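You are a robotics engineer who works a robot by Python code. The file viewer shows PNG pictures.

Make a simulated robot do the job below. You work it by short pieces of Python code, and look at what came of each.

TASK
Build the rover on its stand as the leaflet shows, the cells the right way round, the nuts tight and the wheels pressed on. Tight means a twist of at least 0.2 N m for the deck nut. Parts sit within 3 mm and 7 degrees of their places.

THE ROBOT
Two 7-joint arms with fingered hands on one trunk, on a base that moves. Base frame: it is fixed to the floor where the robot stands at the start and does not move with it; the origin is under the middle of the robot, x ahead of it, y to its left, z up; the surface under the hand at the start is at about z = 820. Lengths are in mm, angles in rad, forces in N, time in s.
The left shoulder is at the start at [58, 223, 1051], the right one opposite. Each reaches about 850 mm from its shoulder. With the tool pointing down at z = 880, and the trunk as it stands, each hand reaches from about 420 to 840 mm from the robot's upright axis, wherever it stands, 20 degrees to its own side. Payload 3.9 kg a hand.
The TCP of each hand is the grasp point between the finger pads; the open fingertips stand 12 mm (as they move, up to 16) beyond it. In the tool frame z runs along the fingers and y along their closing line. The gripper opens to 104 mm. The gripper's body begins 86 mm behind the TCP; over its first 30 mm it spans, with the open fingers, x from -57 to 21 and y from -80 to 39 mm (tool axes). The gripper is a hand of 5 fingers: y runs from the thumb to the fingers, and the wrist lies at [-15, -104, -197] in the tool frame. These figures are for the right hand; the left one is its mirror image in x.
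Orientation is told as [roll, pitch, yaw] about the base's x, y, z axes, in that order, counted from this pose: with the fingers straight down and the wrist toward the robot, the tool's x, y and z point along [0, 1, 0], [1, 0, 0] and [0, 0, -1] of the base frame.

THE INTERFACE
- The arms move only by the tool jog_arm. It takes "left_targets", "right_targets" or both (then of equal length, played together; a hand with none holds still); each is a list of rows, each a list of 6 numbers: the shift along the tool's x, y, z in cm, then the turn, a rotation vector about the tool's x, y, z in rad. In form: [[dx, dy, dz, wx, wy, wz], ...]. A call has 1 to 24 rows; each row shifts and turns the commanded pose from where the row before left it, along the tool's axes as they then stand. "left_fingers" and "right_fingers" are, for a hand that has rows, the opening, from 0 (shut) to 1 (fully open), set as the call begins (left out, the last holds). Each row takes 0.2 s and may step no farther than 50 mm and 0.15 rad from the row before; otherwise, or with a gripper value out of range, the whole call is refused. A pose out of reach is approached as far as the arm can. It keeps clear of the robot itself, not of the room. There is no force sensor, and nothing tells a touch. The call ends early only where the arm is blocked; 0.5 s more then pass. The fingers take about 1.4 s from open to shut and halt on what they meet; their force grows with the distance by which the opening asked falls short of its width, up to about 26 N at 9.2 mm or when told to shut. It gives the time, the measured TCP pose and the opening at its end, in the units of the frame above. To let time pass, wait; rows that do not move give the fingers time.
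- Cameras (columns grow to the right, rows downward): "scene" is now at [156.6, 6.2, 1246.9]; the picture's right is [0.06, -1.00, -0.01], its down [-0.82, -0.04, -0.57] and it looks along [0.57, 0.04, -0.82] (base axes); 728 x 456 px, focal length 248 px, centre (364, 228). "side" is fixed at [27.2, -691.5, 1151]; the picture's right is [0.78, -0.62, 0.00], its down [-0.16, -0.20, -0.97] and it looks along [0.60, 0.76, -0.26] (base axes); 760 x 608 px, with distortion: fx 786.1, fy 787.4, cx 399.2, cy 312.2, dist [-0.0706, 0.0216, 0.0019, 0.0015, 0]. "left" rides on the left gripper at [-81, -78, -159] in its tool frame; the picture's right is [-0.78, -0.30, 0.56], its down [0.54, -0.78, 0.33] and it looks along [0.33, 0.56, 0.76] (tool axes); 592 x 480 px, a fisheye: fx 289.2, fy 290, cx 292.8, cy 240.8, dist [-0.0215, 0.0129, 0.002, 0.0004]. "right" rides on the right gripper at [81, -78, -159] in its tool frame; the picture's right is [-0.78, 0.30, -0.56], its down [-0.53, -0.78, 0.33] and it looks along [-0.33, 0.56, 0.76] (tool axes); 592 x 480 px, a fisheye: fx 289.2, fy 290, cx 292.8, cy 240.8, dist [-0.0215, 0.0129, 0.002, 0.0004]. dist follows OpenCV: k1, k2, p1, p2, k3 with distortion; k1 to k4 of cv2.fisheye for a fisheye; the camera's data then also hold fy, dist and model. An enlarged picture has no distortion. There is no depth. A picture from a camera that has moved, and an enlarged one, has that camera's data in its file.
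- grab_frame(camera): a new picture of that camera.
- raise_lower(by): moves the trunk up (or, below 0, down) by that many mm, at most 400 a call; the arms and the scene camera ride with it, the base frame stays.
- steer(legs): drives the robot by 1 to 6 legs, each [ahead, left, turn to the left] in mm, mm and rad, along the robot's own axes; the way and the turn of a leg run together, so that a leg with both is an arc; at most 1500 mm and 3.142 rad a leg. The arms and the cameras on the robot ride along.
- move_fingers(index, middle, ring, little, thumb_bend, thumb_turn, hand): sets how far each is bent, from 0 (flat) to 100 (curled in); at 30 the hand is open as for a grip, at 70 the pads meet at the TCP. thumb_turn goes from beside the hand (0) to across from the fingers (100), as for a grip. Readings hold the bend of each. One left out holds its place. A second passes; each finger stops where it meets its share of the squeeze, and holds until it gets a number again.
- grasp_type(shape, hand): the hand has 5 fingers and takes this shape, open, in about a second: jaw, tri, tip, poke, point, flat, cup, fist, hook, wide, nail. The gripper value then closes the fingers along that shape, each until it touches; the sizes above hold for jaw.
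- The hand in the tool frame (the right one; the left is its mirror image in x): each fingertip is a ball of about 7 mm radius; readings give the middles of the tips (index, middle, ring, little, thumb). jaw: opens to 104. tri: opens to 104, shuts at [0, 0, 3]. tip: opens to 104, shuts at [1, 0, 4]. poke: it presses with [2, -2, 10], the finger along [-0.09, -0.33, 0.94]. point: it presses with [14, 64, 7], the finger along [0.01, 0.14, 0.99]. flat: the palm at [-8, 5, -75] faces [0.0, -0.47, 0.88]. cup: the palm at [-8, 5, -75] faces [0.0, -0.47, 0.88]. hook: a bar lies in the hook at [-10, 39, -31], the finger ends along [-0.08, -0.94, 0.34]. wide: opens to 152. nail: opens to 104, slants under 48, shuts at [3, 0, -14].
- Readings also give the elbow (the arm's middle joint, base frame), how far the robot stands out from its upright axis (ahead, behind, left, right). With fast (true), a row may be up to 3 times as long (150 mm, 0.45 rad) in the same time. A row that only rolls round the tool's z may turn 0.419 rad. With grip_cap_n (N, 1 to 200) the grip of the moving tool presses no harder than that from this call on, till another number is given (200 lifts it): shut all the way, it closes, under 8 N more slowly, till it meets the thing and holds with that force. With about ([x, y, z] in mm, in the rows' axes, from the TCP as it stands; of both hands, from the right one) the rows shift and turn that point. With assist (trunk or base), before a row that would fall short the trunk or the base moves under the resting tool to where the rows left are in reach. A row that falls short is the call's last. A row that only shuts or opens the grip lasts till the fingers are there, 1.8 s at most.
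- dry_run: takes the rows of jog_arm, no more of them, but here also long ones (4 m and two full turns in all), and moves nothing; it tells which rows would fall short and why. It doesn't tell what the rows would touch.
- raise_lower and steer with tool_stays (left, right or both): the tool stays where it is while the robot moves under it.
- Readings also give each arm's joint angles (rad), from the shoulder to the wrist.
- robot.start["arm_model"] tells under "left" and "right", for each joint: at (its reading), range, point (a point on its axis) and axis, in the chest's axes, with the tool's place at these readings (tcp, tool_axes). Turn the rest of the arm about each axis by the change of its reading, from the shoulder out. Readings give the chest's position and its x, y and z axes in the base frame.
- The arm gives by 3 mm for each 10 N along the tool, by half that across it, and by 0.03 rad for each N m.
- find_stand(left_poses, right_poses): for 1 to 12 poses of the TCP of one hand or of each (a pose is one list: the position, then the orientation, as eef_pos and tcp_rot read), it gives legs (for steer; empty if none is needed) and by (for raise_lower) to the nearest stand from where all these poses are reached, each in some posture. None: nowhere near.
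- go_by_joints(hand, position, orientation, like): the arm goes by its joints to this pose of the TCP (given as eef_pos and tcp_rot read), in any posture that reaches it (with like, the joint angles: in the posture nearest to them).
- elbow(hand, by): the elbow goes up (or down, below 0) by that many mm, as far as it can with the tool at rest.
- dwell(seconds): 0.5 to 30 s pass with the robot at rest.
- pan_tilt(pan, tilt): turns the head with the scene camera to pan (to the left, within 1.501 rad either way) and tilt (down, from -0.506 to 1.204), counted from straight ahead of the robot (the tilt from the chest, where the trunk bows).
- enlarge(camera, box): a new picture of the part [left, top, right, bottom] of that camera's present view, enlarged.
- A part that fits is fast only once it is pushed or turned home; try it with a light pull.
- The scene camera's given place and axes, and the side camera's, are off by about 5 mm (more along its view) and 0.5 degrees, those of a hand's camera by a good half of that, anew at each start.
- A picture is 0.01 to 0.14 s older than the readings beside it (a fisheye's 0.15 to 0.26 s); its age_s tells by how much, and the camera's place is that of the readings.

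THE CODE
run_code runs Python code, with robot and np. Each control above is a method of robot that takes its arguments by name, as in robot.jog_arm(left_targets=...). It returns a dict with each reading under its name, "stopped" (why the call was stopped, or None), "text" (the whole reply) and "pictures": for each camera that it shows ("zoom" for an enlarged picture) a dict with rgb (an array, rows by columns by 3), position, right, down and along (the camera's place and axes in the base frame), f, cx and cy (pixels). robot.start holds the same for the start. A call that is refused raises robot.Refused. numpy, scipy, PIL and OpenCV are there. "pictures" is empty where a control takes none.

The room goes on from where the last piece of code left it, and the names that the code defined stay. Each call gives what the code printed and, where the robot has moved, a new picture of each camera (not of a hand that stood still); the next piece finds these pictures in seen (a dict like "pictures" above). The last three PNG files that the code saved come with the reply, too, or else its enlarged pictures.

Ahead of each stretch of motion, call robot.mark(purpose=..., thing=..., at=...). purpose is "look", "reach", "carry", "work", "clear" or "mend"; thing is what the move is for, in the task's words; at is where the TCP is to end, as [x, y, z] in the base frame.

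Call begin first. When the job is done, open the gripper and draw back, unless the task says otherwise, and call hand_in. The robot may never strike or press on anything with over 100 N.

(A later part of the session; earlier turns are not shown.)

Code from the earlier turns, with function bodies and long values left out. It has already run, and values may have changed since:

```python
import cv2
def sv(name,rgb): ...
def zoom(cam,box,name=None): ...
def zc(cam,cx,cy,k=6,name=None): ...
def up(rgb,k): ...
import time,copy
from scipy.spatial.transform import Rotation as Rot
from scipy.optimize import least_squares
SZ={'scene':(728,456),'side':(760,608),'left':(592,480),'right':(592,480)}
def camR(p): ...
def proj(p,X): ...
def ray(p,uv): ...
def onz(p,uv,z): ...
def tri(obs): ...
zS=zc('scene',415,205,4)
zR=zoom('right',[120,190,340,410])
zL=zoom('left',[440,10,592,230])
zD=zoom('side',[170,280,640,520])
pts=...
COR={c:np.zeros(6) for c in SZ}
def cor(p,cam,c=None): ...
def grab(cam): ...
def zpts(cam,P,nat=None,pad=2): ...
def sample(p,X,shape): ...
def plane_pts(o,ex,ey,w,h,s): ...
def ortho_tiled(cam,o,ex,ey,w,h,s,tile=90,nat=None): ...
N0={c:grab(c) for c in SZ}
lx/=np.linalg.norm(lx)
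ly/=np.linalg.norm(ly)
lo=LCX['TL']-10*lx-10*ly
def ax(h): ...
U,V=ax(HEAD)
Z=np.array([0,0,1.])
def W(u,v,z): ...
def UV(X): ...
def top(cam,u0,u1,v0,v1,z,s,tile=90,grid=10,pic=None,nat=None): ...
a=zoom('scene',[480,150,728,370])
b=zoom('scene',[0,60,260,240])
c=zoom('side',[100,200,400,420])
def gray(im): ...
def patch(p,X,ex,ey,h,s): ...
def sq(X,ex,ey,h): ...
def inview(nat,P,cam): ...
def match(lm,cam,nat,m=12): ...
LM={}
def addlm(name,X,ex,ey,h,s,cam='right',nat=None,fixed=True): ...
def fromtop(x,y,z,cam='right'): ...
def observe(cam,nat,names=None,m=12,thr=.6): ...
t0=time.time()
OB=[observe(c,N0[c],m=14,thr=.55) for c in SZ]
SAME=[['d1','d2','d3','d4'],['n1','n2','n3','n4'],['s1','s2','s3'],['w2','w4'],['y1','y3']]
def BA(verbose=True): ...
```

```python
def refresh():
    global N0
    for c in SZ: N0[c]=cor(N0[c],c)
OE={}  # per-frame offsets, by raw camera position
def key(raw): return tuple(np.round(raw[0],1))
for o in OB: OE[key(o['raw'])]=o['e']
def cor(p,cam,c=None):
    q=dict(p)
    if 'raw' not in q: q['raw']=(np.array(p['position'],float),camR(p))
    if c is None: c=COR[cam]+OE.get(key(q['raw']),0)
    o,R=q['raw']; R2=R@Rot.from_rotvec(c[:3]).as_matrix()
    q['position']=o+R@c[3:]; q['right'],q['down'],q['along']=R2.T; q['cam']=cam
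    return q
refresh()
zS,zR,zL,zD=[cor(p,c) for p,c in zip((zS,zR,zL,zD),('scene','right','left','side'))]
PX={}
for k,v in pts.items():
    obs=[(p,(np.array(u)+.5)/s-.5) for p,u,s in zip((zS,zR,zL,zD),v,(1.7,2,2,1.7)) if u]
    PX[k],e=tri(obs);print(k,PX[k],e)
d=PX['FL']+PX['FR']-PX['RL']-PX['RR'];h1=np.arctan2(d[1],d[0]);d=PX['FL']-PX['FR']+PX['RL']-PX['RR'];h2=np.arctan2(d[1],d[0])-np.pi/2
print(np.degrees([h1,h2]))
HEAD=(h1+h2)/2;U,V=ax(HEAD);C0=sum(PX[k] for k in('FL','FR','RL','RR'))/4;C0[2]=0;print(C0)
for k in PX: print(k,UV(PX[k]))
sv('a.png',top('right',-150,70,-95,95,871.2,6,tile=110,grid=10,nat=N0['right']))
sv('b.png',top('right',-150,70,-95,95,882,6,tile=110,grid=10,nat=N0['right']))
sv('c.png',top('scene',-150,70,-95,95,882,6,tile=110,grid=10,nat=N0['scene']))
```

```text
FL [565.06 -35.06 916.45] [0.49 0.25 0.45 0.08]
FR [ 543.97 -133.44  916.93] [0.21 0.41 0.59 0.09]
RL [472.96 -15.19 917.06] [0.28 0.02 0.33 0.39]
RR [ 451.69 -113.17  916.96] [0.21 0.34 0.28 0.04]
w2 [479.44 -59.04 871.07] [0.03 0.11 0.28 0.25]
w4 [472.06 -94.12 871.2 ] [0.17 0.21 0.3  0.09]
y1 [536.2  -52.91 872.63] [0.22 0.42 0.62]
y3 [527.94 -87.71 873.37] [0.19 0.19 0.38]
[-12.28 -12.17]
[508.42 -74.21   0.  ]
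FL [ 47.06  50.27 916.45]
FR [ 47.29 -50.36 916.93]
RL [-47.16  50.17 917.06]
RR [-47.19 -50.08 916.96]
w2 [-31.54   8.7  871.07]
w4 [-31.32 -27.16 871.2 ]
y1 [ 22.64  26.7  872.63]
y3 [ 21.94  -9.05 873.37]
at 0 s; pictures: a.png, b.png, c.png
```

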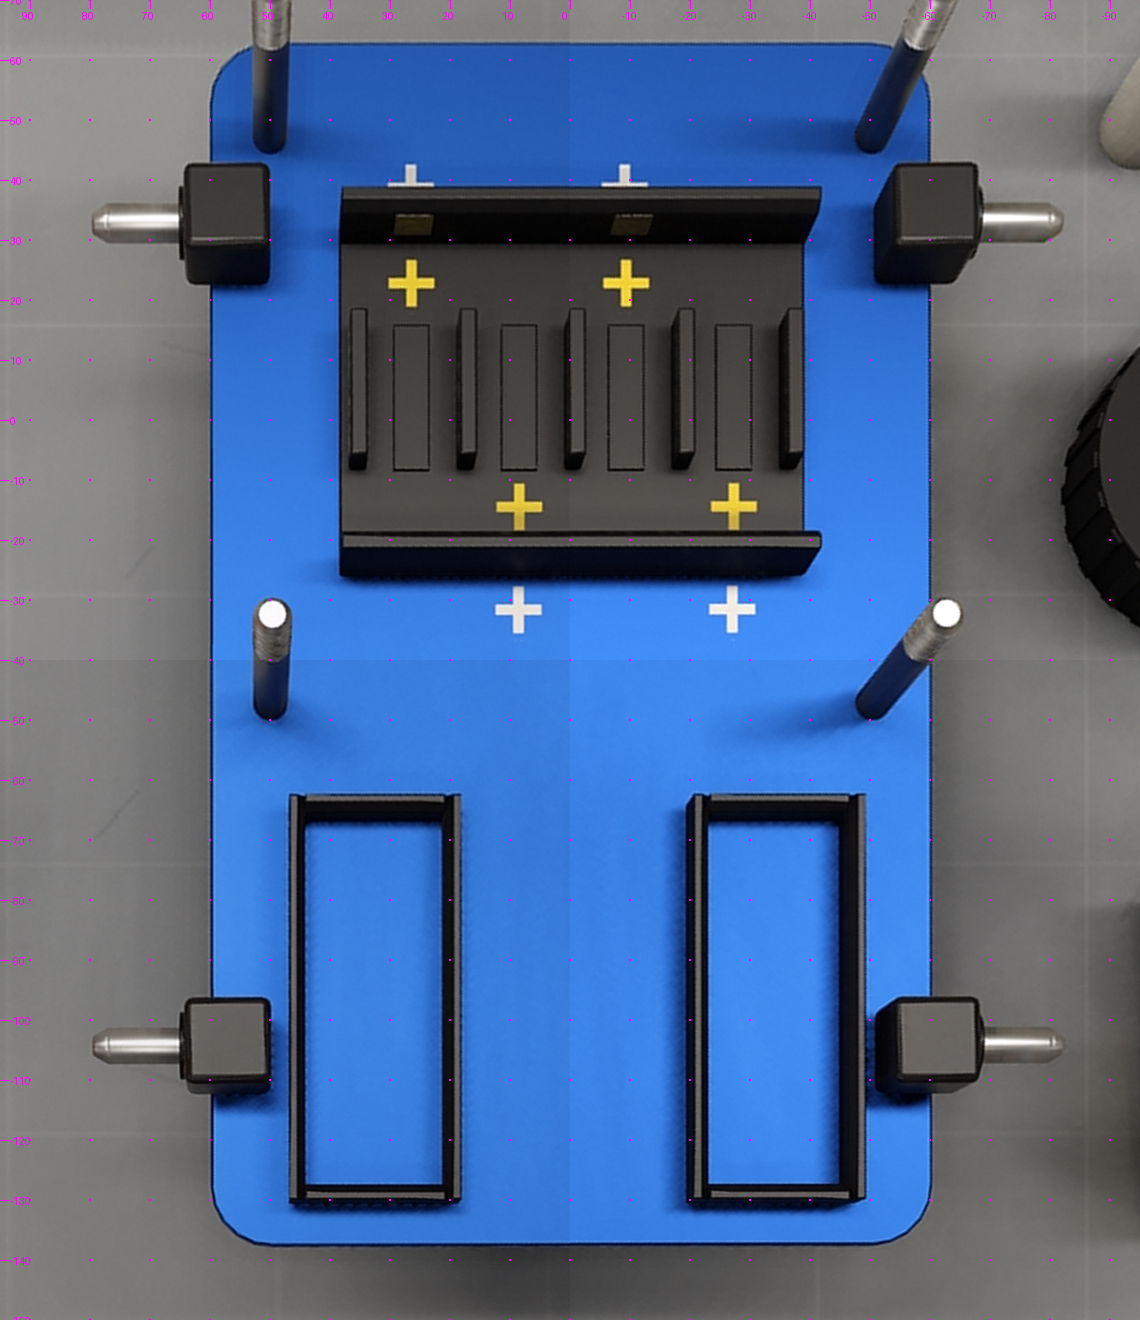

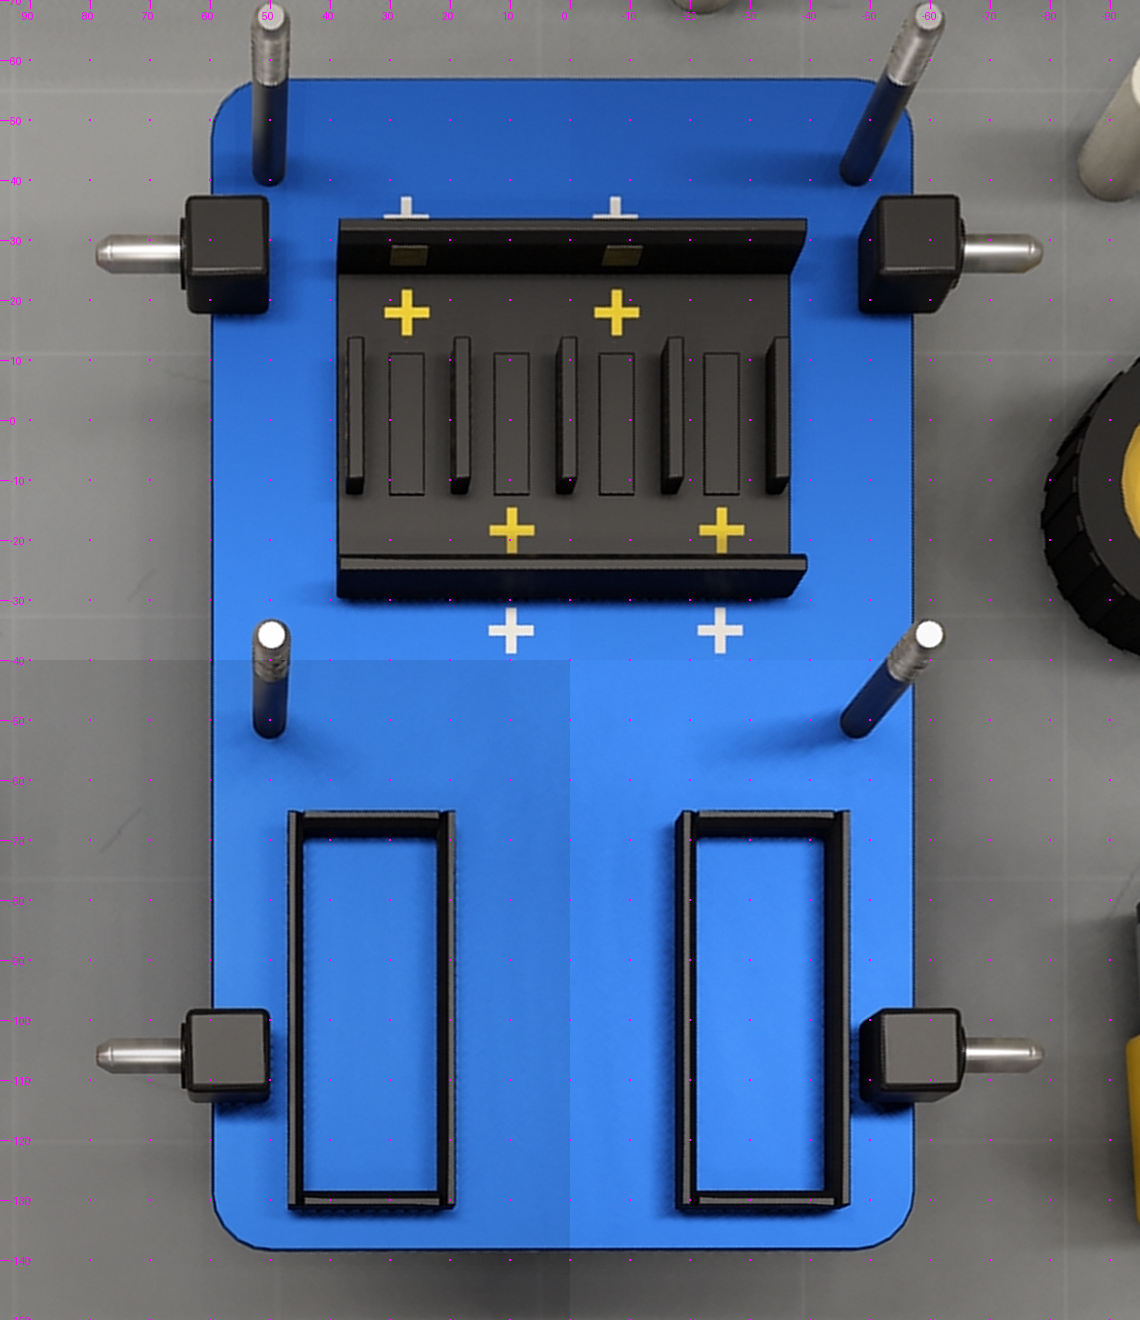

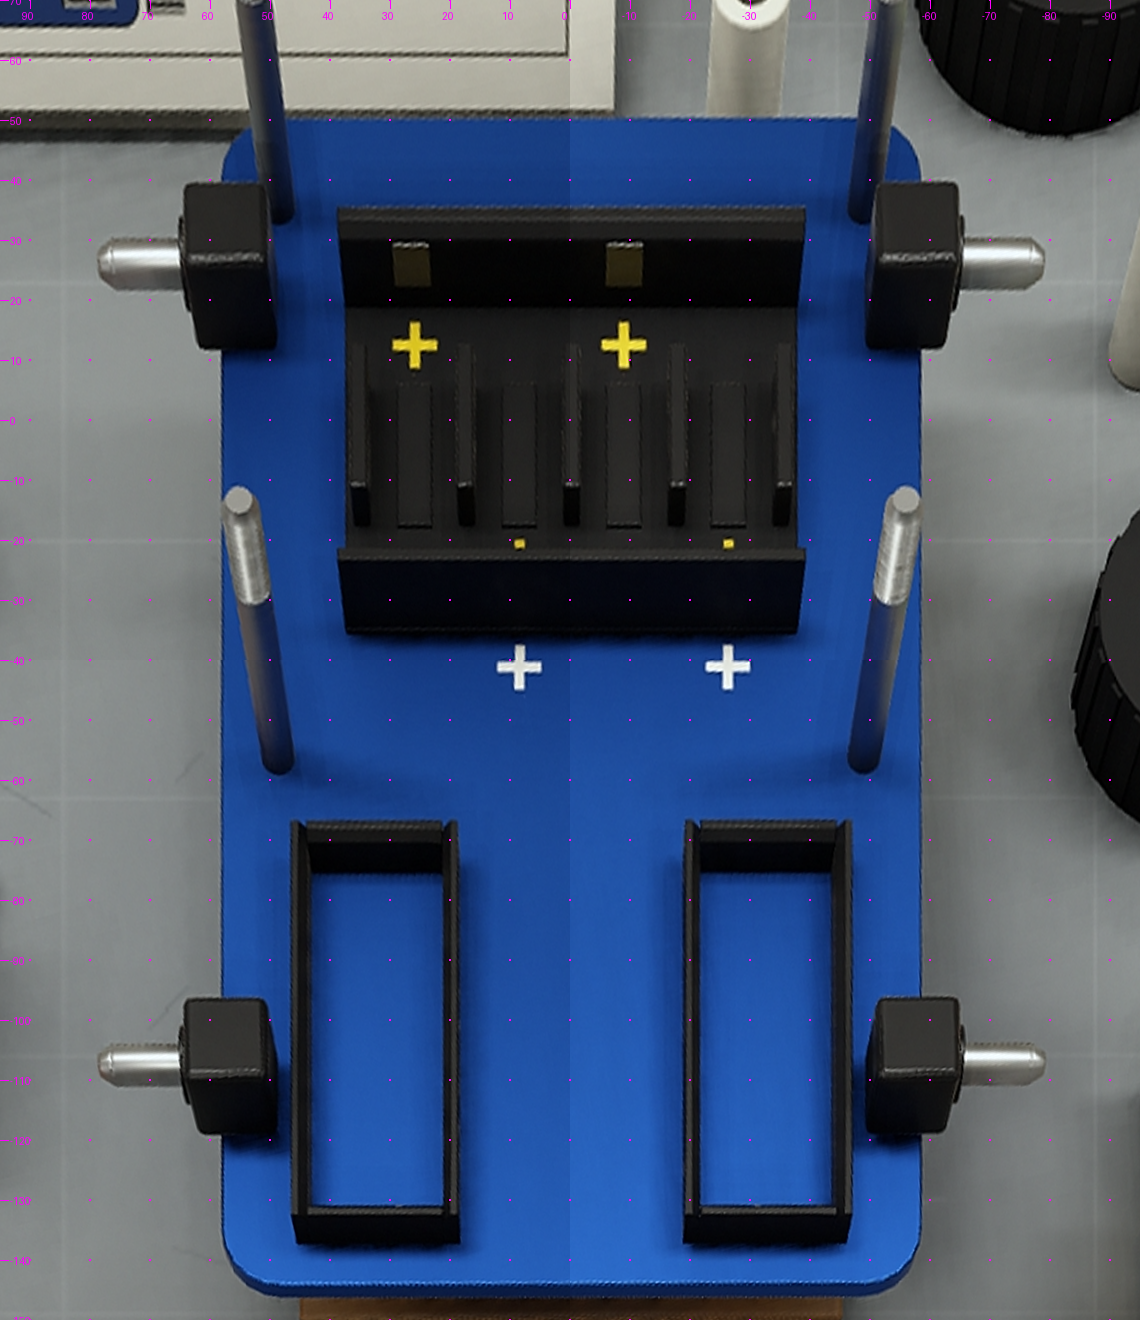

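```python
def pair(cams,u0,u1,v0,v1,z,s,grid=10,h=True):
    ims=[top(c,u0,u1,v0,v1,z,s,tile=140,grid=grid,nat=N0[c]) for c in cams]
    return np.hstack(ims) if h else np.vstack(ims)
sv('a.png',pair(['right','scene','side'],-140,-55,-160,-95,845,7))
sv('b.png',pair(['right','scene','side'],190,275,-85,-20,845,7))
sv('c.png',pair(['left','right'],20,100,270,410,836,7,h=False))
```

```text
at 0 s; pictures: a.png, b.png, c.png
```

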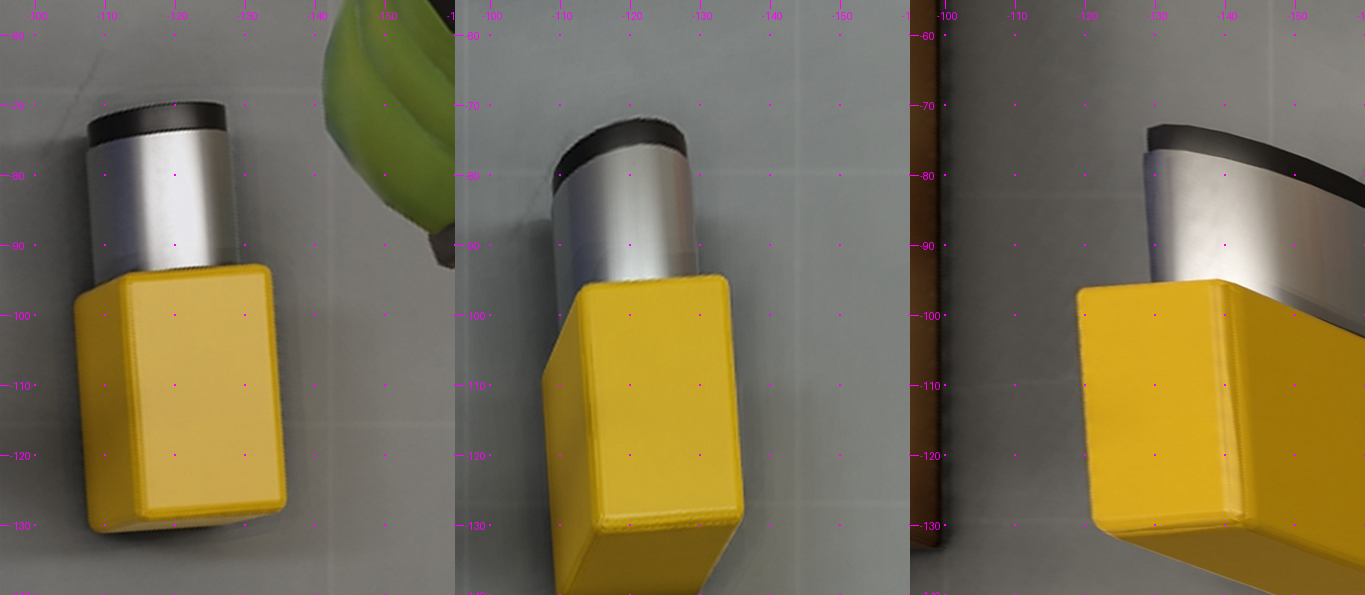

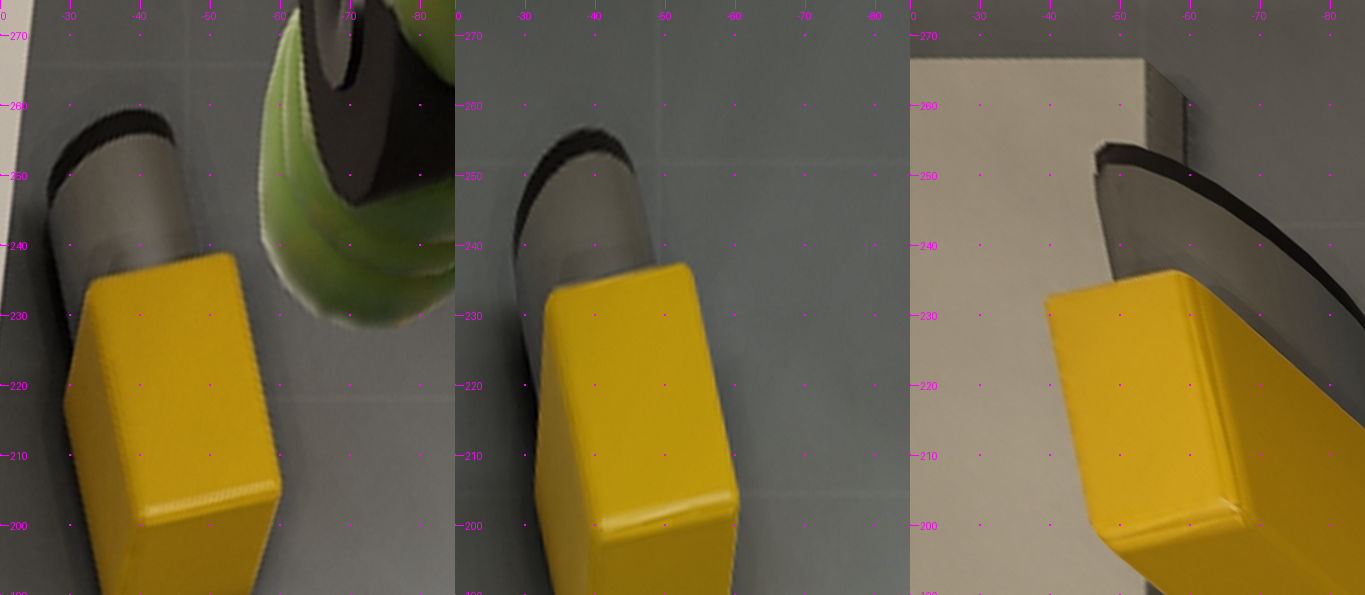

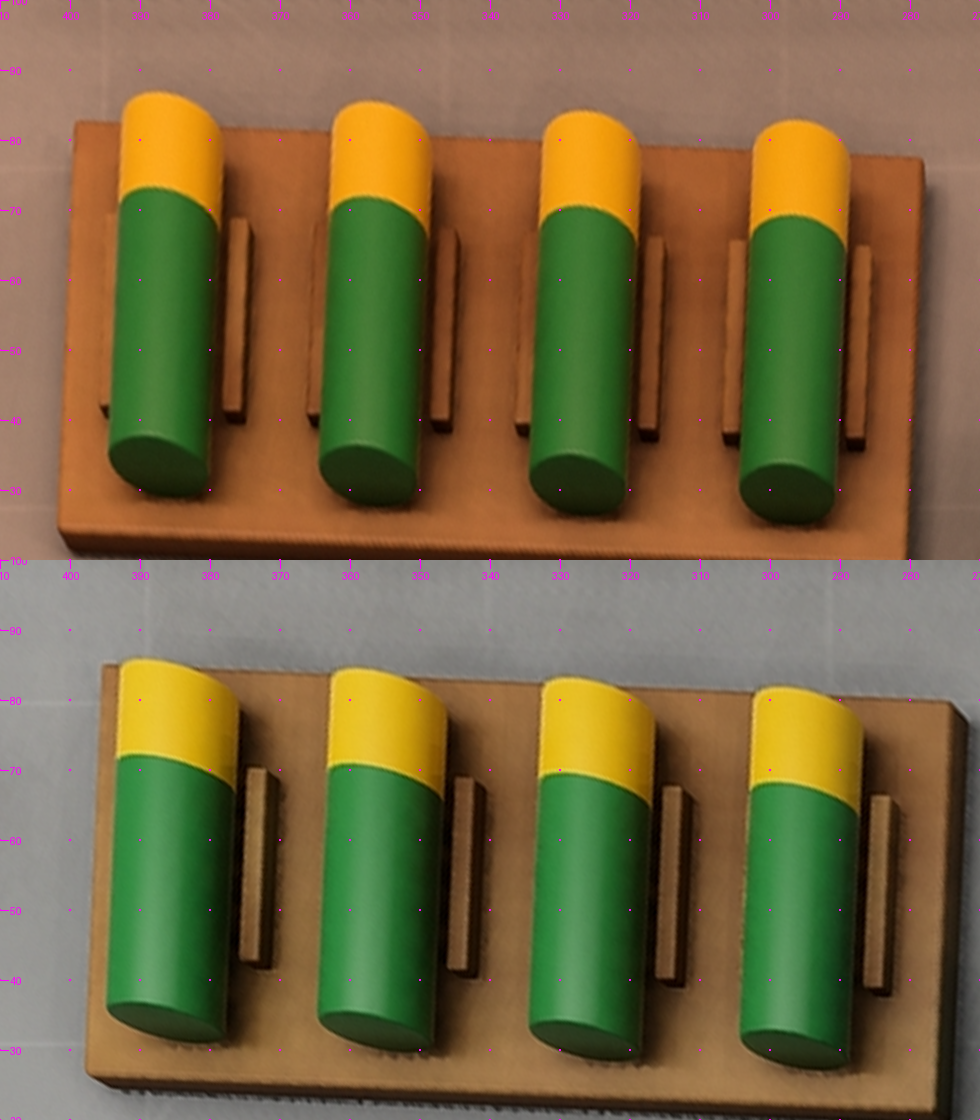

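```python
AM=robot.start['arm_model']
RD=np.array([[0,1,0],[1,0,0],[0,0,-1.]]).T
def R_of(rpy): return Rot.from_euler('xyz',rpy).as_matrix()@RD
def rpy_of(R): return Rot.from_matrix(R@RD.T).as_euler('xyz')
def Rz(a): return Rot.from_rotvec([0,0,a]).as_matrix()
def rodr(k,a):
    K=np.array([[0,-k[2],k[1]],[k[2],0,-k[0]],[-k[1],k[0],0]]);return np.eye(3)+np.sin(a)*K+(1-np.cos(a))*K@K
AMX={}
for h in AM:
    m=AM[h];A=np.array(m['axis']);A/=np.linalg.norm(A,axis=1,keepdims=True);u,s,vt=np.linalg.svd(np.array(m['tool_axes']).T)
    AMX[h]=dict(q0=np.array(m['at']),lim=np.array(m['range']),P=np.array(m['point']),A=A,tcp=np.array(m['tcp']),R=u@vt)
def fk(h,q,ch):
    m=AMX[h];R=ch[1].copy();t=ch[0].copy();Ps=[];As=[]
    for i in range(7):
        Ps.append(R@m['P'][i]+t);As.append(R@m['A'][i])
        Ri=rodr(m['A'][i],q[i]-m['q0'][i]);t=t+R@(m['P'][i]-Ri@m['P'][i]);R=R@Ri
    return R@m['tcp']+t,R@m['R'],np.array(Ps),np.array(As)
def chest(r):
    u,s,vt=np.linalg.svd(np.array(r['chest axes']).T);return np.array(r['chest position'],float),u@vt
def ik(h,p,R,q,ch,it=60,marg=.05):
    lim=AMX[h]['lim'];q=np.array(q,float);lo_,hi=lim[:,0]+marg,lim[:,1]-marg;mid=lim.mean(1);rg=lim[:,1]-lim[:,0]
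    for k in range(it):
        P,Rc,Ps,As=fk(h,q,ch);e=np.r_[(p-P)/300,Rot.from_matrix(R@Rc.T).as_rotvec()]
        if np.abs(e).max()<1e-3 and k>3: break
        J=np.vstack([np.cross(As,P-Ps).T/300,As.T]);w=np.ones(7)
        for _ in range(3):
            Jw=J*w;Ji=Jw.T@np.linalg.inv(Jw@Jw.T+1e-3*np.eye(6));g=-.5*((q-mid)/rg*2)**5*(k<it-15)*.2
            dq=w*(Ji@e+(np.eye(7)-Ji@Jw)@g);bad=((q<=lo_+1e-6)&(dq<0))|((q>=hi-1e-6)&(dq>0))
            if not bad.any(): break
            w[bad]=0
        n=np.abs(dq).max()
        if n>.35: dq*=.35/n
        q=np.clip(q+dq,lo_,hi)
    P,Rc,Ps,As=fk(h,q,ch);return q,np.linalg.norm(p-P)+300*Rot.from_matrix(R@Rc.T).magnitude(),Ps
st=robot.start;CH=chest(st)
for h in AM:
    P,R,Ps,As=fk(h,st[h+'_joint angles'],CH);print(h,P,rpy_of(R),Ps[[1,3,5,6]],np.linalg.norm(Ps[3]-Ps[1]),np.linalg.norm(Ps[5]-Ps[3]))
# far edge of the table
print('far edge',UV(onz(cor(zoom('scene',[390,100,530,200]),'scene'),np.array([[430,120],[865,183]])/1.7,820.2)))
def RT(yaw): return Rz(HEAD+np.radians(yaw))@RD     # tool down, yaw counted from the rover's heading
def yawrange(h,p,ch,y0=0,step=10):
    q0=np.array(st[h+'_joint angles']);q0,e,_=ik(h,p,RT(y0),q0,ch,120)
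    if e>2: return None
    out=[]
    for sg in(-1,1):
        q=q0;y=y0
        while abs(y-y0)<400:
            q2,e,_=ik(h,p,RT(y+sg*step),q,ch)
            if e>2: break
            q=q2;y+=sg*step
        out.append(y)
    return out
T={'m1':('right',W(-105,-125,838)),'m2':('right',W(228,-46,838)),'pk':('right',W(-97,33,890)),'cellR':('right',W(4,0,890)),'cellL':('left',W(4,0,890)),'tray':('left',W(55,385,836)),'FR_L':('left',W(47,-50,915)),'RR_L':('left',W(-47,-50,915)),'FL_L':('left',W(47,50,915)),'RL_L':('left',W(-47,50,915)),'FR_R':('right',W(47,-50,915)),'RL_R':('right',W(-47,50,915)),'n1':('left',W(78,443,830)),'s3':('left',W(-144,138,840))}
for dz in(0,100):
    for k,(h,p) in T.items(): print(dz,k,yawrange(h,p,(CH[0]+[0,0,dz],CH[1]),y0=40 if h=='right' else -20))
sv('a.png',zoom('side',[440,200,700,420])['rgb'])
```

```text
left [ 395.3   310.4  1097.43] [-0.  0.  0.] [[  58.17  222.89 1050.78]
 [ 208.27  513.89 1072.39]
 [ 291.07  325.3  1294.71]
 [ 324.14  325.36 1250.81]] 328.13683198816994 303.0682078730225
right [ 430.59  -70.42 1138.63] [ 0.  0. -0.] [[  58.18 -223.21 1050.77]
 [ 296.06 -366.28 1225.88]
 [ 326.22  -85.44 1335.94]
 [ 359.3   -85.48 1292.04]] 328.20007469895893 303.1385341225354
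far edge [[ 359.92  -14.16  820.2 ]
 [ 360.83 -174.09  820.2 ]]
0 m1 None
0 m2 [-50, 70]
0 pk [-100, 260]
0 cellR [-110, 220]
0 cellL [-150, 90]
0 tray [-80, 130]
0 FR_L [-110, 50]
0 RR_L [-170, 80]
0 FL_L [-120, 90]
0 RL_L [-210, 130]
0 FR_R [-120, 190]
0 RL_R [-110, 230]
0 n1 [-50, 110]
0 s3 [-240, 110]
100 m1 [-60, 270]
100 m2 [-50, 70]
100 pk [-60, 260]
100 cellR [-100, 230]
100 cellL [-150, 90]
100 tray [-70, 130]
100 FR_L [-110, 50]
100 RR_L [-170, 80]
100 FL_L [-120, 100]
100 RL_L [-220, 120]
100 FR_R [-120, 220]
100 RL_R [-100, 240]
100 n1 [-40, 110]
100 s3 [-240, 80]
at 0 s; pictures: a.png
```

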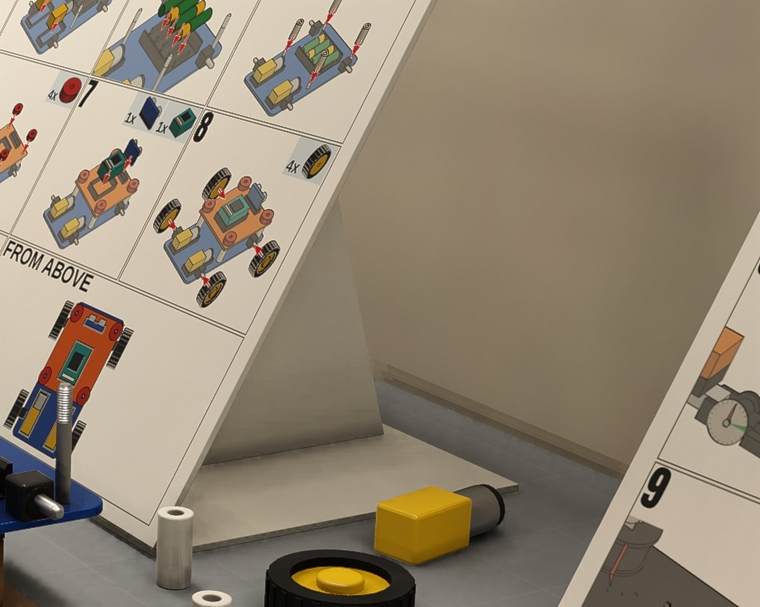

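```python
from scipy.spatial.transform import Slerp
last=dict(robot.start)
CMD={h:[np.array(last[h+'_eef_pos'],float),R_of([0,0,0])] for h in('left','right')}
def rows_of(start,poses):
    p,R=start;out=[]
    for p1,R1 in poses:
        out.append([float(x) for x in np.r_[R.T@(p1-p)/10,Rot.from_matrix(R.T@R1).as_rotvec()]]);p,R=p1,R1
    return out
def path(start,wps,v=36,w=.125,blend=25,ease=True,vend=None):
    P=[np.array(start[0],float)]+[np.array(x[0],float) for x in wps];Rs=[start[1]]+[x[1] for x in wps]
    vs=[x[2] if len(x)>2 else v for x in wps]
    T=[0.]
    for i in range(len(wps)):
        T.append(T[-1]+max(np.linalg.norm(P[i+1]-P[i])/vs[i],Rot.from_matrix(Rs[i].T@Rs[i+1]).magnitude()/w,1e-3))
    T=np.array(T);sl=Slerp(T,Rot.from_matrix(np.array(Rs)));P=np.array(P)
    tot=T[-1];r=min(1.5,tot) if ease else 0;n=max(1,int(np.ceil(tot+r-1e-6)))
    t=np.linspace(0,tot+r,n+1)[1:]
    if r>0: s=np.where(t<r,t*t/(2*r),np.where(t>tot,tot-(tot+r-t)**2/(2*r),t-r/2))
    else: s=t
    s=np.clip(s,0,tot);out=[]
    for x in s:
        hw=min(.8,x,tot-x) if blend else 0;xs=x+np.linspace(-hw,hw,5)
        out.append((np.array([np.interp(xs,T,P[:,k]).mean() for k in range(3)]),sl(x).as_matrix()))
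    return out
def dry(h,wps,start=None):
    r=robot.dry_run(**{h+'_targets':rows_of(CMD[h],[(np.array(x[0],float),x[1]) for x in wps])});return r['text']
print(dry('right',[(W(-99,-124,900),RT(3.6)),(W(-99,-124,838),RT(3.6)),(W(-99,-124,930),RT(3.6)),(W(-97,-33,930),RT(0)),(W(-97,-33,888),RT(0)),(W(-97,-60,980),RT(0)),(W(234,-44,900),RT(11)),(W(234,-44,838),RT(11)),(W(0,-60,980),RT(0)),(W(-97,33,888),RT(0))]))
```

```text
right hand would fall short: row 2, 3 (row 2: joint 4 at its end (1 is at the shoulder); short by 62.0 mm and 0.0 rad; another posture of the arm reaches the last pose; with assist the robot looks for a place from which the rows are in reach)
right fingertips at the last pose, as now bent (base frame): [[478.0, -30.0, 886.0], [476.0, -47.0, 885.0], [472.0, -64.0, 889.0], [467.0, -78.0, 908.0], [363.0, -12.0, 887.0]]
at 0 s; pictures: scene, side
```

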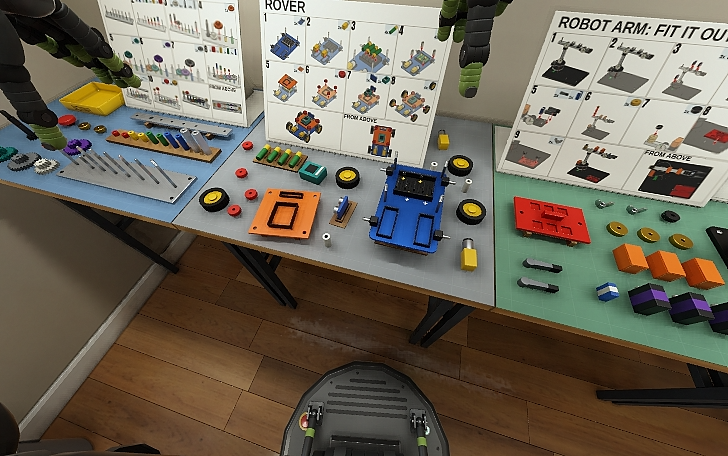

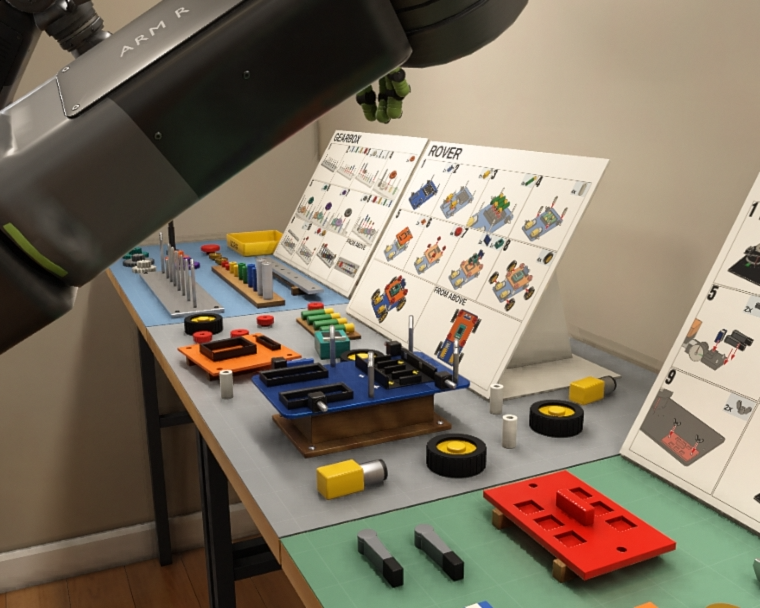

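```python
def P6(p,R): return [float(x) for x in np.r_[p,rpy_of(R)]]
r=robot.find_stand(right_poses=[P6(W(-99,-124,838),RT(3.6)),P6(W(-99,-124,930),RT(3.6)),P6(W(-97,-33,888),RT(0)),P6(W(234,-44,838),RT(11)),P6(W(234,-44,920),RT(11)),P6(W(-97,33,888),RT(0))]);print(r['text'])
r=robot.find_stand(right_poses=[P6(W(-99,-124,838),RT(3.6)),P6(W(-99,-124,930),RT(3.6)),P6(W(-97,-33,888),RT(0)),P6(W(234,-44,838),RT(11))],left_poses=[P6(W(55,385,836),RT(0)),P6(W(55,385,836),RT(-90)),P6(W(4,-27,890),RT(90)),P6(W(4,-27,890),RT(-90))]);print(r['text'])
for (du,dv,dz) in [(0,0,0),(0,60,0),(0,60,80),(0,100,80),(-30,60,0)]:
    ch=(CH[0]+du*U+dv*V+dz*Z,CH[1]);print(du,dv,dz,{k:yawrange(h,p,ch,y0=10 if h=='right' else -20,step=15) for k,(h,p) in T.items()})
```

```text
legs: [[75.0, -150.0, 0.0]]
by: 0.0
legs: [[75.0, -75.0, 0.0], [0.0, 0.0, -0.262]]
by: 0.0
0 0 0 {'m1': None, 'm2': [-50, 70], 'pk': [-95, 250], 'cellR': [-110, 220], 'cellL': [-140, 85], 'tray': [-80, 130], 'FR_L': [-110, 55], 'RR_L': [-170, 70], 'FL_L': [-125, 85], 'RL_L': [-200, 130], 'FR_R': [-125, 190], 'RL_R': [-110, 235], 'n1': [-50, 115], 's3': [-245, 115]}
0 60 0 {'m1': None, 'm2': [-65, 70], 'pk': [-95, 250], 'cellR': [-110, 220], 'cellL': [-125, 55], 'tray': [-95, 130], 'FR_L': [-95, 25], 'RR_L': [-140, 40], 'FL_L': [-110, 70], 'RL_L': [-185, 100], 'FR_R': [-125, 205], 'RL_R': [-110, 235], 'n1': [-65, 115], 's3': [-245, 115]}
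0 60 80 {'m1': None, 'm2': [-65, 70], 'pk': [-50, 265], 'cellR': [-95, 235], 'cellL': [-125, 55], 'tray': [-80, 130], 'FR_L': [-95, 25], 'RR_L': [-140, 40], 'FL_L': [-110, 70], 'RL_L': [-200, 100], 'FR_R': [-110, 220], 'RL_R': [-95, 250], 'n1': [-65, 115], 's3': [-245, 70]}
0 100 80 {'m1': None, 'm2': [-65, 70], 'pk': [-50, 265], 'cellR': [-95, 235], 'cellL': [-125, 40], 'tray': [-95, 130], 'FR_L': [-80, -5], 'RR_L': [-125, 10], 'FL_L': [-110, 55], 'RL_L': [-170, 70], 'FR_R': [-110, 205], 'RL_R': [-95, 250], 'n1': [-65, 115], 's3': [-245, 70]}
-30 60 0 {'m1': None, 'm2': [-50, 55], 'pk': [-95, 250], 'cellR': [-110, 220], 'cellL': [-110, 55], 'tray': [-80, 115], 'FR_L': [-80, 10], 'RR_L': [-125, 25], 'FL_L': [-95, 55], 'RL_L': [-155, 85], 'FR_R': [-125, 175], 'RL_R': [-110, 220], 'n1': [-50, 100], 's3': [-230, 115]}
at 0 s; pictures: scene, side
```

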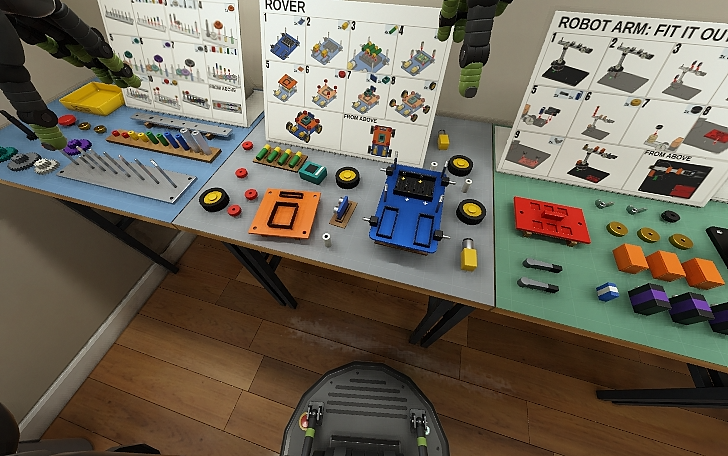

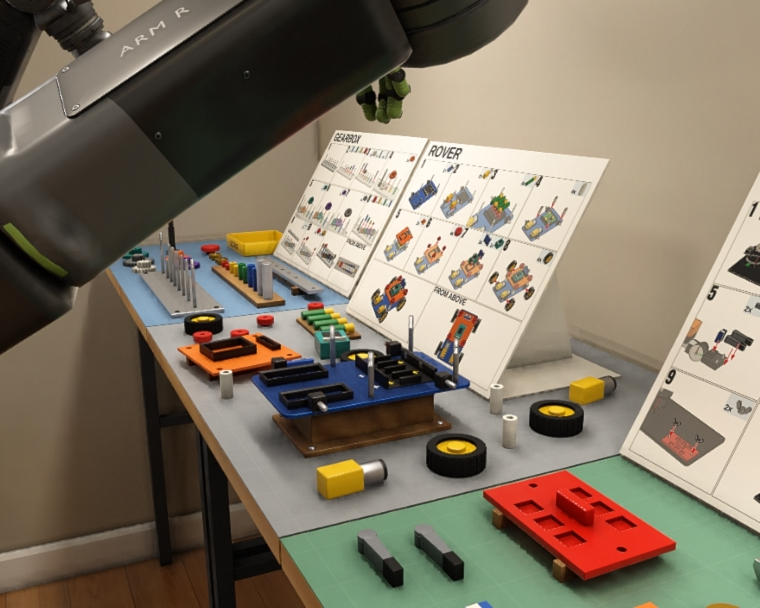

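```python
s=N0['scene'];r_=N0['right'];l_=N0['left']
print('feet',onz(s,[[413,343],[421,347],[293,307]],0),UV(onz(s,[[413,343],[421,347],[293,307]],0)))
print('base front',[ (z,onz(s,[362,362],z)) for z in(150,250,350)])
print(tri([(s,(305,420)),(r_,(43,386)),(l_,(507,402))]))
def chest_at(x,y,th,dz=0):
    R=Rz(th);return (R@CH[0]+[x,y,dz],R@CH[1])
T2={'m1':('right',W(-99,-124,838),4),'m1u':('right',W(-99,-124,930),4),'m2':('right',W(234,-44,838),11),'pkR':('right',W(-97,-33,888),0),'pkL':('right',W(-97,33,888),0),'cB':('left',W(4,9,890),0),'cD':('left',W(4,-27,890),0),'tray':('left',W(55,385,836),0),'FR_L':('left',W(47,-50,915),0),'RR_L':('left',W(-47,-50,915),0),'FL_L':('left',W(47,50,915),0),'RL_L':('left',W(-47,50,915),0),'n1':('left',W(78,443,830),0),'s3':('left',W(-144,138,840),0),'deck':('left',W(-101,243,845),0),'W1':('left',W(-103,415,832),0)}
for (x,y,th) in [(60,-100,0),(40,-110,-.2),(60,-140,0),(50,-130,-.1)]:
    ch=chest_at(x,y,th);print(x,y,th,{k:yawrange(h,p,ch,y0=y0,step=15) for k,(h,p,y0) in T2.items()})
```

```text
feet [[ 370.78 -201.2     0.  ]
 [ 356.09 -236.79    0.  ]
 [ 500.94  388.09    0.  ]] [[-107.62 -153.26    0.  ]
 [-114.44 -191.16    0.  ]
 [-105.22  450.23    0.  ]]
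base front [(150, array([264.27,  25.2 , 150.  ])), (250, array([254.2 ,  23.22, 250.  ])), (350, array([244.13,  21.23, 350.  ]))]
(array([ 81.53, 189.37, 275.12]), array([1.17, 0.14, 1.17]))
60 -100 0 {'m1': None, 'm1u': None, 'm2': [-64, 101], 'pkR': [-75, 270], 'pkL': [-60, 270], 'cB': [-225, 120], 'cD': [-225, 120], 'tray': [-90, 165], 'FR_L': [-180, 120], 'RR_L': [-240, 120], 'FL_L': [-195, 135], 'RL_L': [-225, 120], 'n1': [-60, 135], 's3': None, 'deck': [-210, 15], 'W1': [-165, 150]}
40 -110 -0.2 {'m1': [-71, 274], 'm1u': [-101, 259], 'm2': [-19, 56], 'pkR': [-60, 255], 'pkL': [-15, 180], 'cB': [-225, 120], 'cD': [-225, 120], 'tray': [-105, 165], 'FR_L': [-210, 120], 'RR_L': [-240, 105], 'FL_L': [-210, 120], 'RL_L': [-240, 105], 'n1': [-60, 150], 's3': None, 'deck': [-210, 0], 'W1': [-165, 150]}
60 -140 0 {'m1': [-71, 4], 'm1u': [-86, 4], 'm2': [-49, 101], 'pkR': [-60, 270], 'pkL': [-45, 225], 'cB': [-225, 120], 'cD': [-225, 120], 'tray': [-75, 165], 'FR_L': [-195, 135], 'RR_L': [-240, 120], 'FL_L': [-195, 135], 'RL_L': [-225, 120], 'n1': [-45, 135], 's3': None, 'deck': [-195, 120], 'W1': [-150, 165]}
50 -130 -0.1 {'m1': [-71, 19], 'm1u': [-101, 274], 'm2': [-34, 71], 'pkR': [-60, 270], 'pkL': [-30, 195], 'cB': [-225, 120], 'cD': [-225, 120], 'tray': [-90, 165], 'FR_L': [-210, 120], 'RR_L': [-240, 120], 'FL_L': [-195, 135], 'RL_L': [-225, 120], 'n1': [-45, 135], 's3': None, 'deck': [-210, 15], 'W1': [-150, 165]}
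at 0 s; pictures: none, as the robot has not moved
```

```python
T2['s3']=('left',W(-144,138,840),-75);T2['deck']=('left',W(-101,243,845),-80);T2['s1']=('right',W(109,-34,840),45);T2['W4']=('right',W(148,-100,832),0)
for (x,y,th,dz) in [(20,-100,-.1,0),(20,-100,-.1,60),(30,-115,-.12,0)]:
    ch=chest_at(x,y,th,dz);print(x,y,th,dz,{k:yawrange(h,p,ch,y0=y0,step=15) for k,(h,p,y0) in T2.items()})
    for k in('m1','m2'):
        q,e,Ps=ik('right',T2[k][1],RT(T2[k][2]),st['right_joint angles'],ch,150);print(k,q,e,Ps[3])
```

```text
20 -100 -0.1 0 {'m1': [-86, 274], 'm1u': [-101, 259], 'm2': [-34, 56], 'pkR': [-75, 255], 'pkL': [-45, 210], 'cB': [-210, 120], 'cD': [-210, 120], 'tray': [-75, 150], 'FR_L': [-165, 135], 'RR_L': [-225, 120], 'FL_L': [-180, 135], 'RL_L': [-225, 120], 'n1': [-45, 120], 's3': [-240, -45], 'deck': [-200, 115], 'W1': [-165, 150], 's1': [-75, 135], 'W4': [-90, 120]}
m1 [ 1.93  0.38 -1.8   2.38  1.01 -1.64  2.08] 0.4643000320276913 [ 350.52 -460.51 1106.81]
m2 [ 1.73  0.07 -1.63  0.88  1.12 -1.07  0.87] 0.20953072760623834 [ 381.9  -362.86 1048.55]
20 -100 -0.1 60 {'m1': [-41, 274], 'm1u': [-101, 259], 'm2': [-19, 56], 'pkR': [-60, 255], 'pkL': [-45, 210], 'cB': [-210, 120], 'cD': [-225, 120], 'tray': [-75, 150], 'FR_L': [-195, 120], 'RR_L': [-240, 120], 'FL_L': [-195, 135], 'RL_L': [-225, 105], 'n1': [-45, 120], 's3': [-240, -30], 'deck': [-215, 115], 'W1': [-165, 150], 's1': [-75, 120], 'W4': [-75, 120]}
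m1 [ 1.79  0.35 -1.92  2.34  0.81 -1.63  2.12] 0.0714246017144595 [ 358.2  -454.56 1120.38]
m2 [ 1.64  0.05 -1.66  0.84  1.06 -0.98  0.91] 0.023138171444913418 [ 380.73 -356.8  1076.87]
30 -115 -0.12 0 {'m1': [-86, 274], 'm1u': [-101, 259], 'm2': [-19, 71], 'pkR': [-75, 255], 'pkL': [-30, 195], 'cB': [-210, 120], 'cD': [-225, 120], 'tray': [-75, 165], 'FR_L': [-195, 120], 'RR_L': [-240, 120], 'FL_L': [-195, 135], 'RL_L': [-225, 120], 'n1': [-45, 135], 's3': [-240, -45], 'deck': [-200, 115], 'W1': [-165, 150], 's1': [-60, 135], 'W4': [-90, 120]}
m1 [ 1.95  0.29 -1.8   2.36  1.04 -1.64  2.13] 0.04922709051235638 [ 363.17 -454.93 1114.12]
m2 [ 1.74  0.02 -1.64  0.89  1.12 -1.08  0.91] 0.18619452956190727 [ 388.09 -370.62 1049.79]
at 0 s; pictures: none, as the robot has not moved
```

```python
LOG=[]
def upd(r):
    global last
    last={**last,**{k:v for k,v in r.items() if k!='pictures'}}
    if r.get('stopped'): print('STOPPED',r['stopped'])
    return r
def meas(h): return np.array(last[h+'_eef_pos'],float),R_of(last[h+'_tcp_rot'])
def sync(h): CMD[h]=list(meas(h))
def rep(h):
    p,R=meas(h);e=Rot.from_matrix(R@CMD[h][1].T).as_rotvec()
    print(h,'t',last['t'],'cmd',UV(CMD[h][0]),'meas-cmd',UV(p)-UV(CMD[h][0]),'rot(mrad)',1000*np.array([e@U,e@V,e[2]]).round(4),'w',last[h+'_width'],'q',np.array(last[h+'_joint angles']))
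def play(h,poses,f=None,**kw):
    r=None
    while poses:
        n=len(poses) if len(poses)<=24 else min(24,(len(poses)+1)//2 if len(poses)<=48 else 24)
        ch,poses=poses[:n],poses[n:];a={h+'_targets':rows_of(CMD[h],ch)}
        if f is not None: a[h+'_fingers']=float(f)
        r=upd(robot.jog_arm(**a,**kw));CMD[h]=[ch[-1][0].copy(),ch[-1][1].copy()];f=None
        LOG.append((h,copy.deepcopy(CMD[h]),meas(h)))
        if r.get('stopped') or 'short' in r['text']:
            print(r['text']);break
    rep(h);return r
def go(h,wps,f=None,v=36,w=.125,ease=True,**kw): return play(h,path(CMD[h],wps,v=v,w=w,ease=ease),f,**kw)
def grip(h,f,**kw): return play(h,[tuple(CMD[h])],f,**kw)
def mark(purpose,thing,at): robot.mark(purpose=purpose,thing=thing,at=[float(x) for x in at])
mark('reach','motor',W(-99,-124,838))
r=upd(robot.steer(legs=[[30,-104,-.1]]));print(r['text'])
r=upd(robot.grasp_type(shape='tip',hand='right'));print(r['text'])
sync('left');sync('right')
```

```text
t: 1.9
left_eef_pos: [450.4, 170.0, 1095.1]
left_tcp_rot: [-0.003, 0.003, -0.097]
left_width: 103.3
left_shape: jaw
left_bend: [30.0, 30.0, 30.0, 30.0, 30.0, 97.0]
left_fingertips: [[-6.4, 58.7, 2.7], [10.2, 58.5, 4.2], [28.1, 60.8, -0.6], [43.2, 56.9, -19.6], [-0.1, -58.9, 1.6]]
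left_joint angles: [1.775, 1.129, -0.639, 2.086, 1.527, -2.009, 0.831]
left_elbow: [282.8, 387.4, 1070.9]
right_eef_pos: [448.7, -213.0, 1139.1]
right_tcp_rot: [-0.001, 0.002, -0.096]
right_width: 103.6
right_shape: jaw
right_bend: [30.0, 30.0, 30.0, 30.0, 30.0, 97.0]
right_fingertips: [[6.2, 58.0, 3.3], [-11.1, 59.1, 4.7], [-28.1, 59.5, 0.5], [-43.0, 56.5, -18.9], [-0.3, -58.5, 2.4]]
right_joint angles: [2.358, 0.508, -1.325, 1.834, 1.609, -1.803, 1.328]
right_elbow: [285.2, -493.9, 1225.0]
trunk travel left (down, up): [-175.0, 216.0]
robot x, y, heading: [27.1, -105.7, -0.093]
stands out: [507.0, 424.0, 595.0, 431.0]
chest position: [45.1, -103.2, 1055.8]
chest axes: [[0.9812, -0.0953, -0.1676], [0.0964, 0.9953, -0.0016], [0.167, -0.0146, 0.9859]]
head pan, tilt: [0.058, 0.798]
t: 2.8
left_eef_pos: [451.5, 169.5, 1096.3]
left_tcp_rot: [-0.003, 0.004, -0.097]
left_width: 103.3
left_shape: jaw
left_bend: [30.0, 30.0, 30.0, 30.0, 30.0, 97.0]
left_fingertips: [[-6.4, 58.7, 2.7], [10.2, 58.5, 4.2], [28.1, 60.8, -0.6], [43.2, 56.9, -19.6], [-0.1, -58.9, 1.6]]
left_joint angles: [1.775, 1.129, -0.639, 2.086, 1.527, -2.009, 0.831]
left_elbow: [282.8, 387.4, 1070.9]
right_eef_pos: [448.6, -211.4, 1136.7]
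right_tcp_rot: [-0.001, 0.002, -0.098]
right_width: 101.4
right_shape: tip
right_bend: [31.0, 90.0, 92.0, 92.0, 30.0, 97.0]
right_fingertips: [[0.6, 55.7, 3.2], [-8.9, -3.4, -43.4], [-24.5, -8.3, -49.6], [-36.3, -9.6, -55.1], [-0.3, -58.5, 2.4]]
right_joint angles: [2.358, 0.508, -1.325, 1.834, 1.609, -1.803, 1.328]
right_elbow: [285.2, -493.9, 1225.0]
trunk travel left (down, up): [-175.0, 216.0]
robot x, y, heading: [27.1, -105.6, -0.093]
stands out: [497.0, 424.0, 594.0, 432.0]
chest position: [45.3, -103.7, 1055.8]
chest axes: [[0.9812, -0.0952, -0.1678], [0.0964, 0.9953, -0.0011], [0.1671, -0.0151, 0.9858]]
head pan, tilt: [0.058, 0.798]
at 3 s; pictures: scene, right, left, side
```

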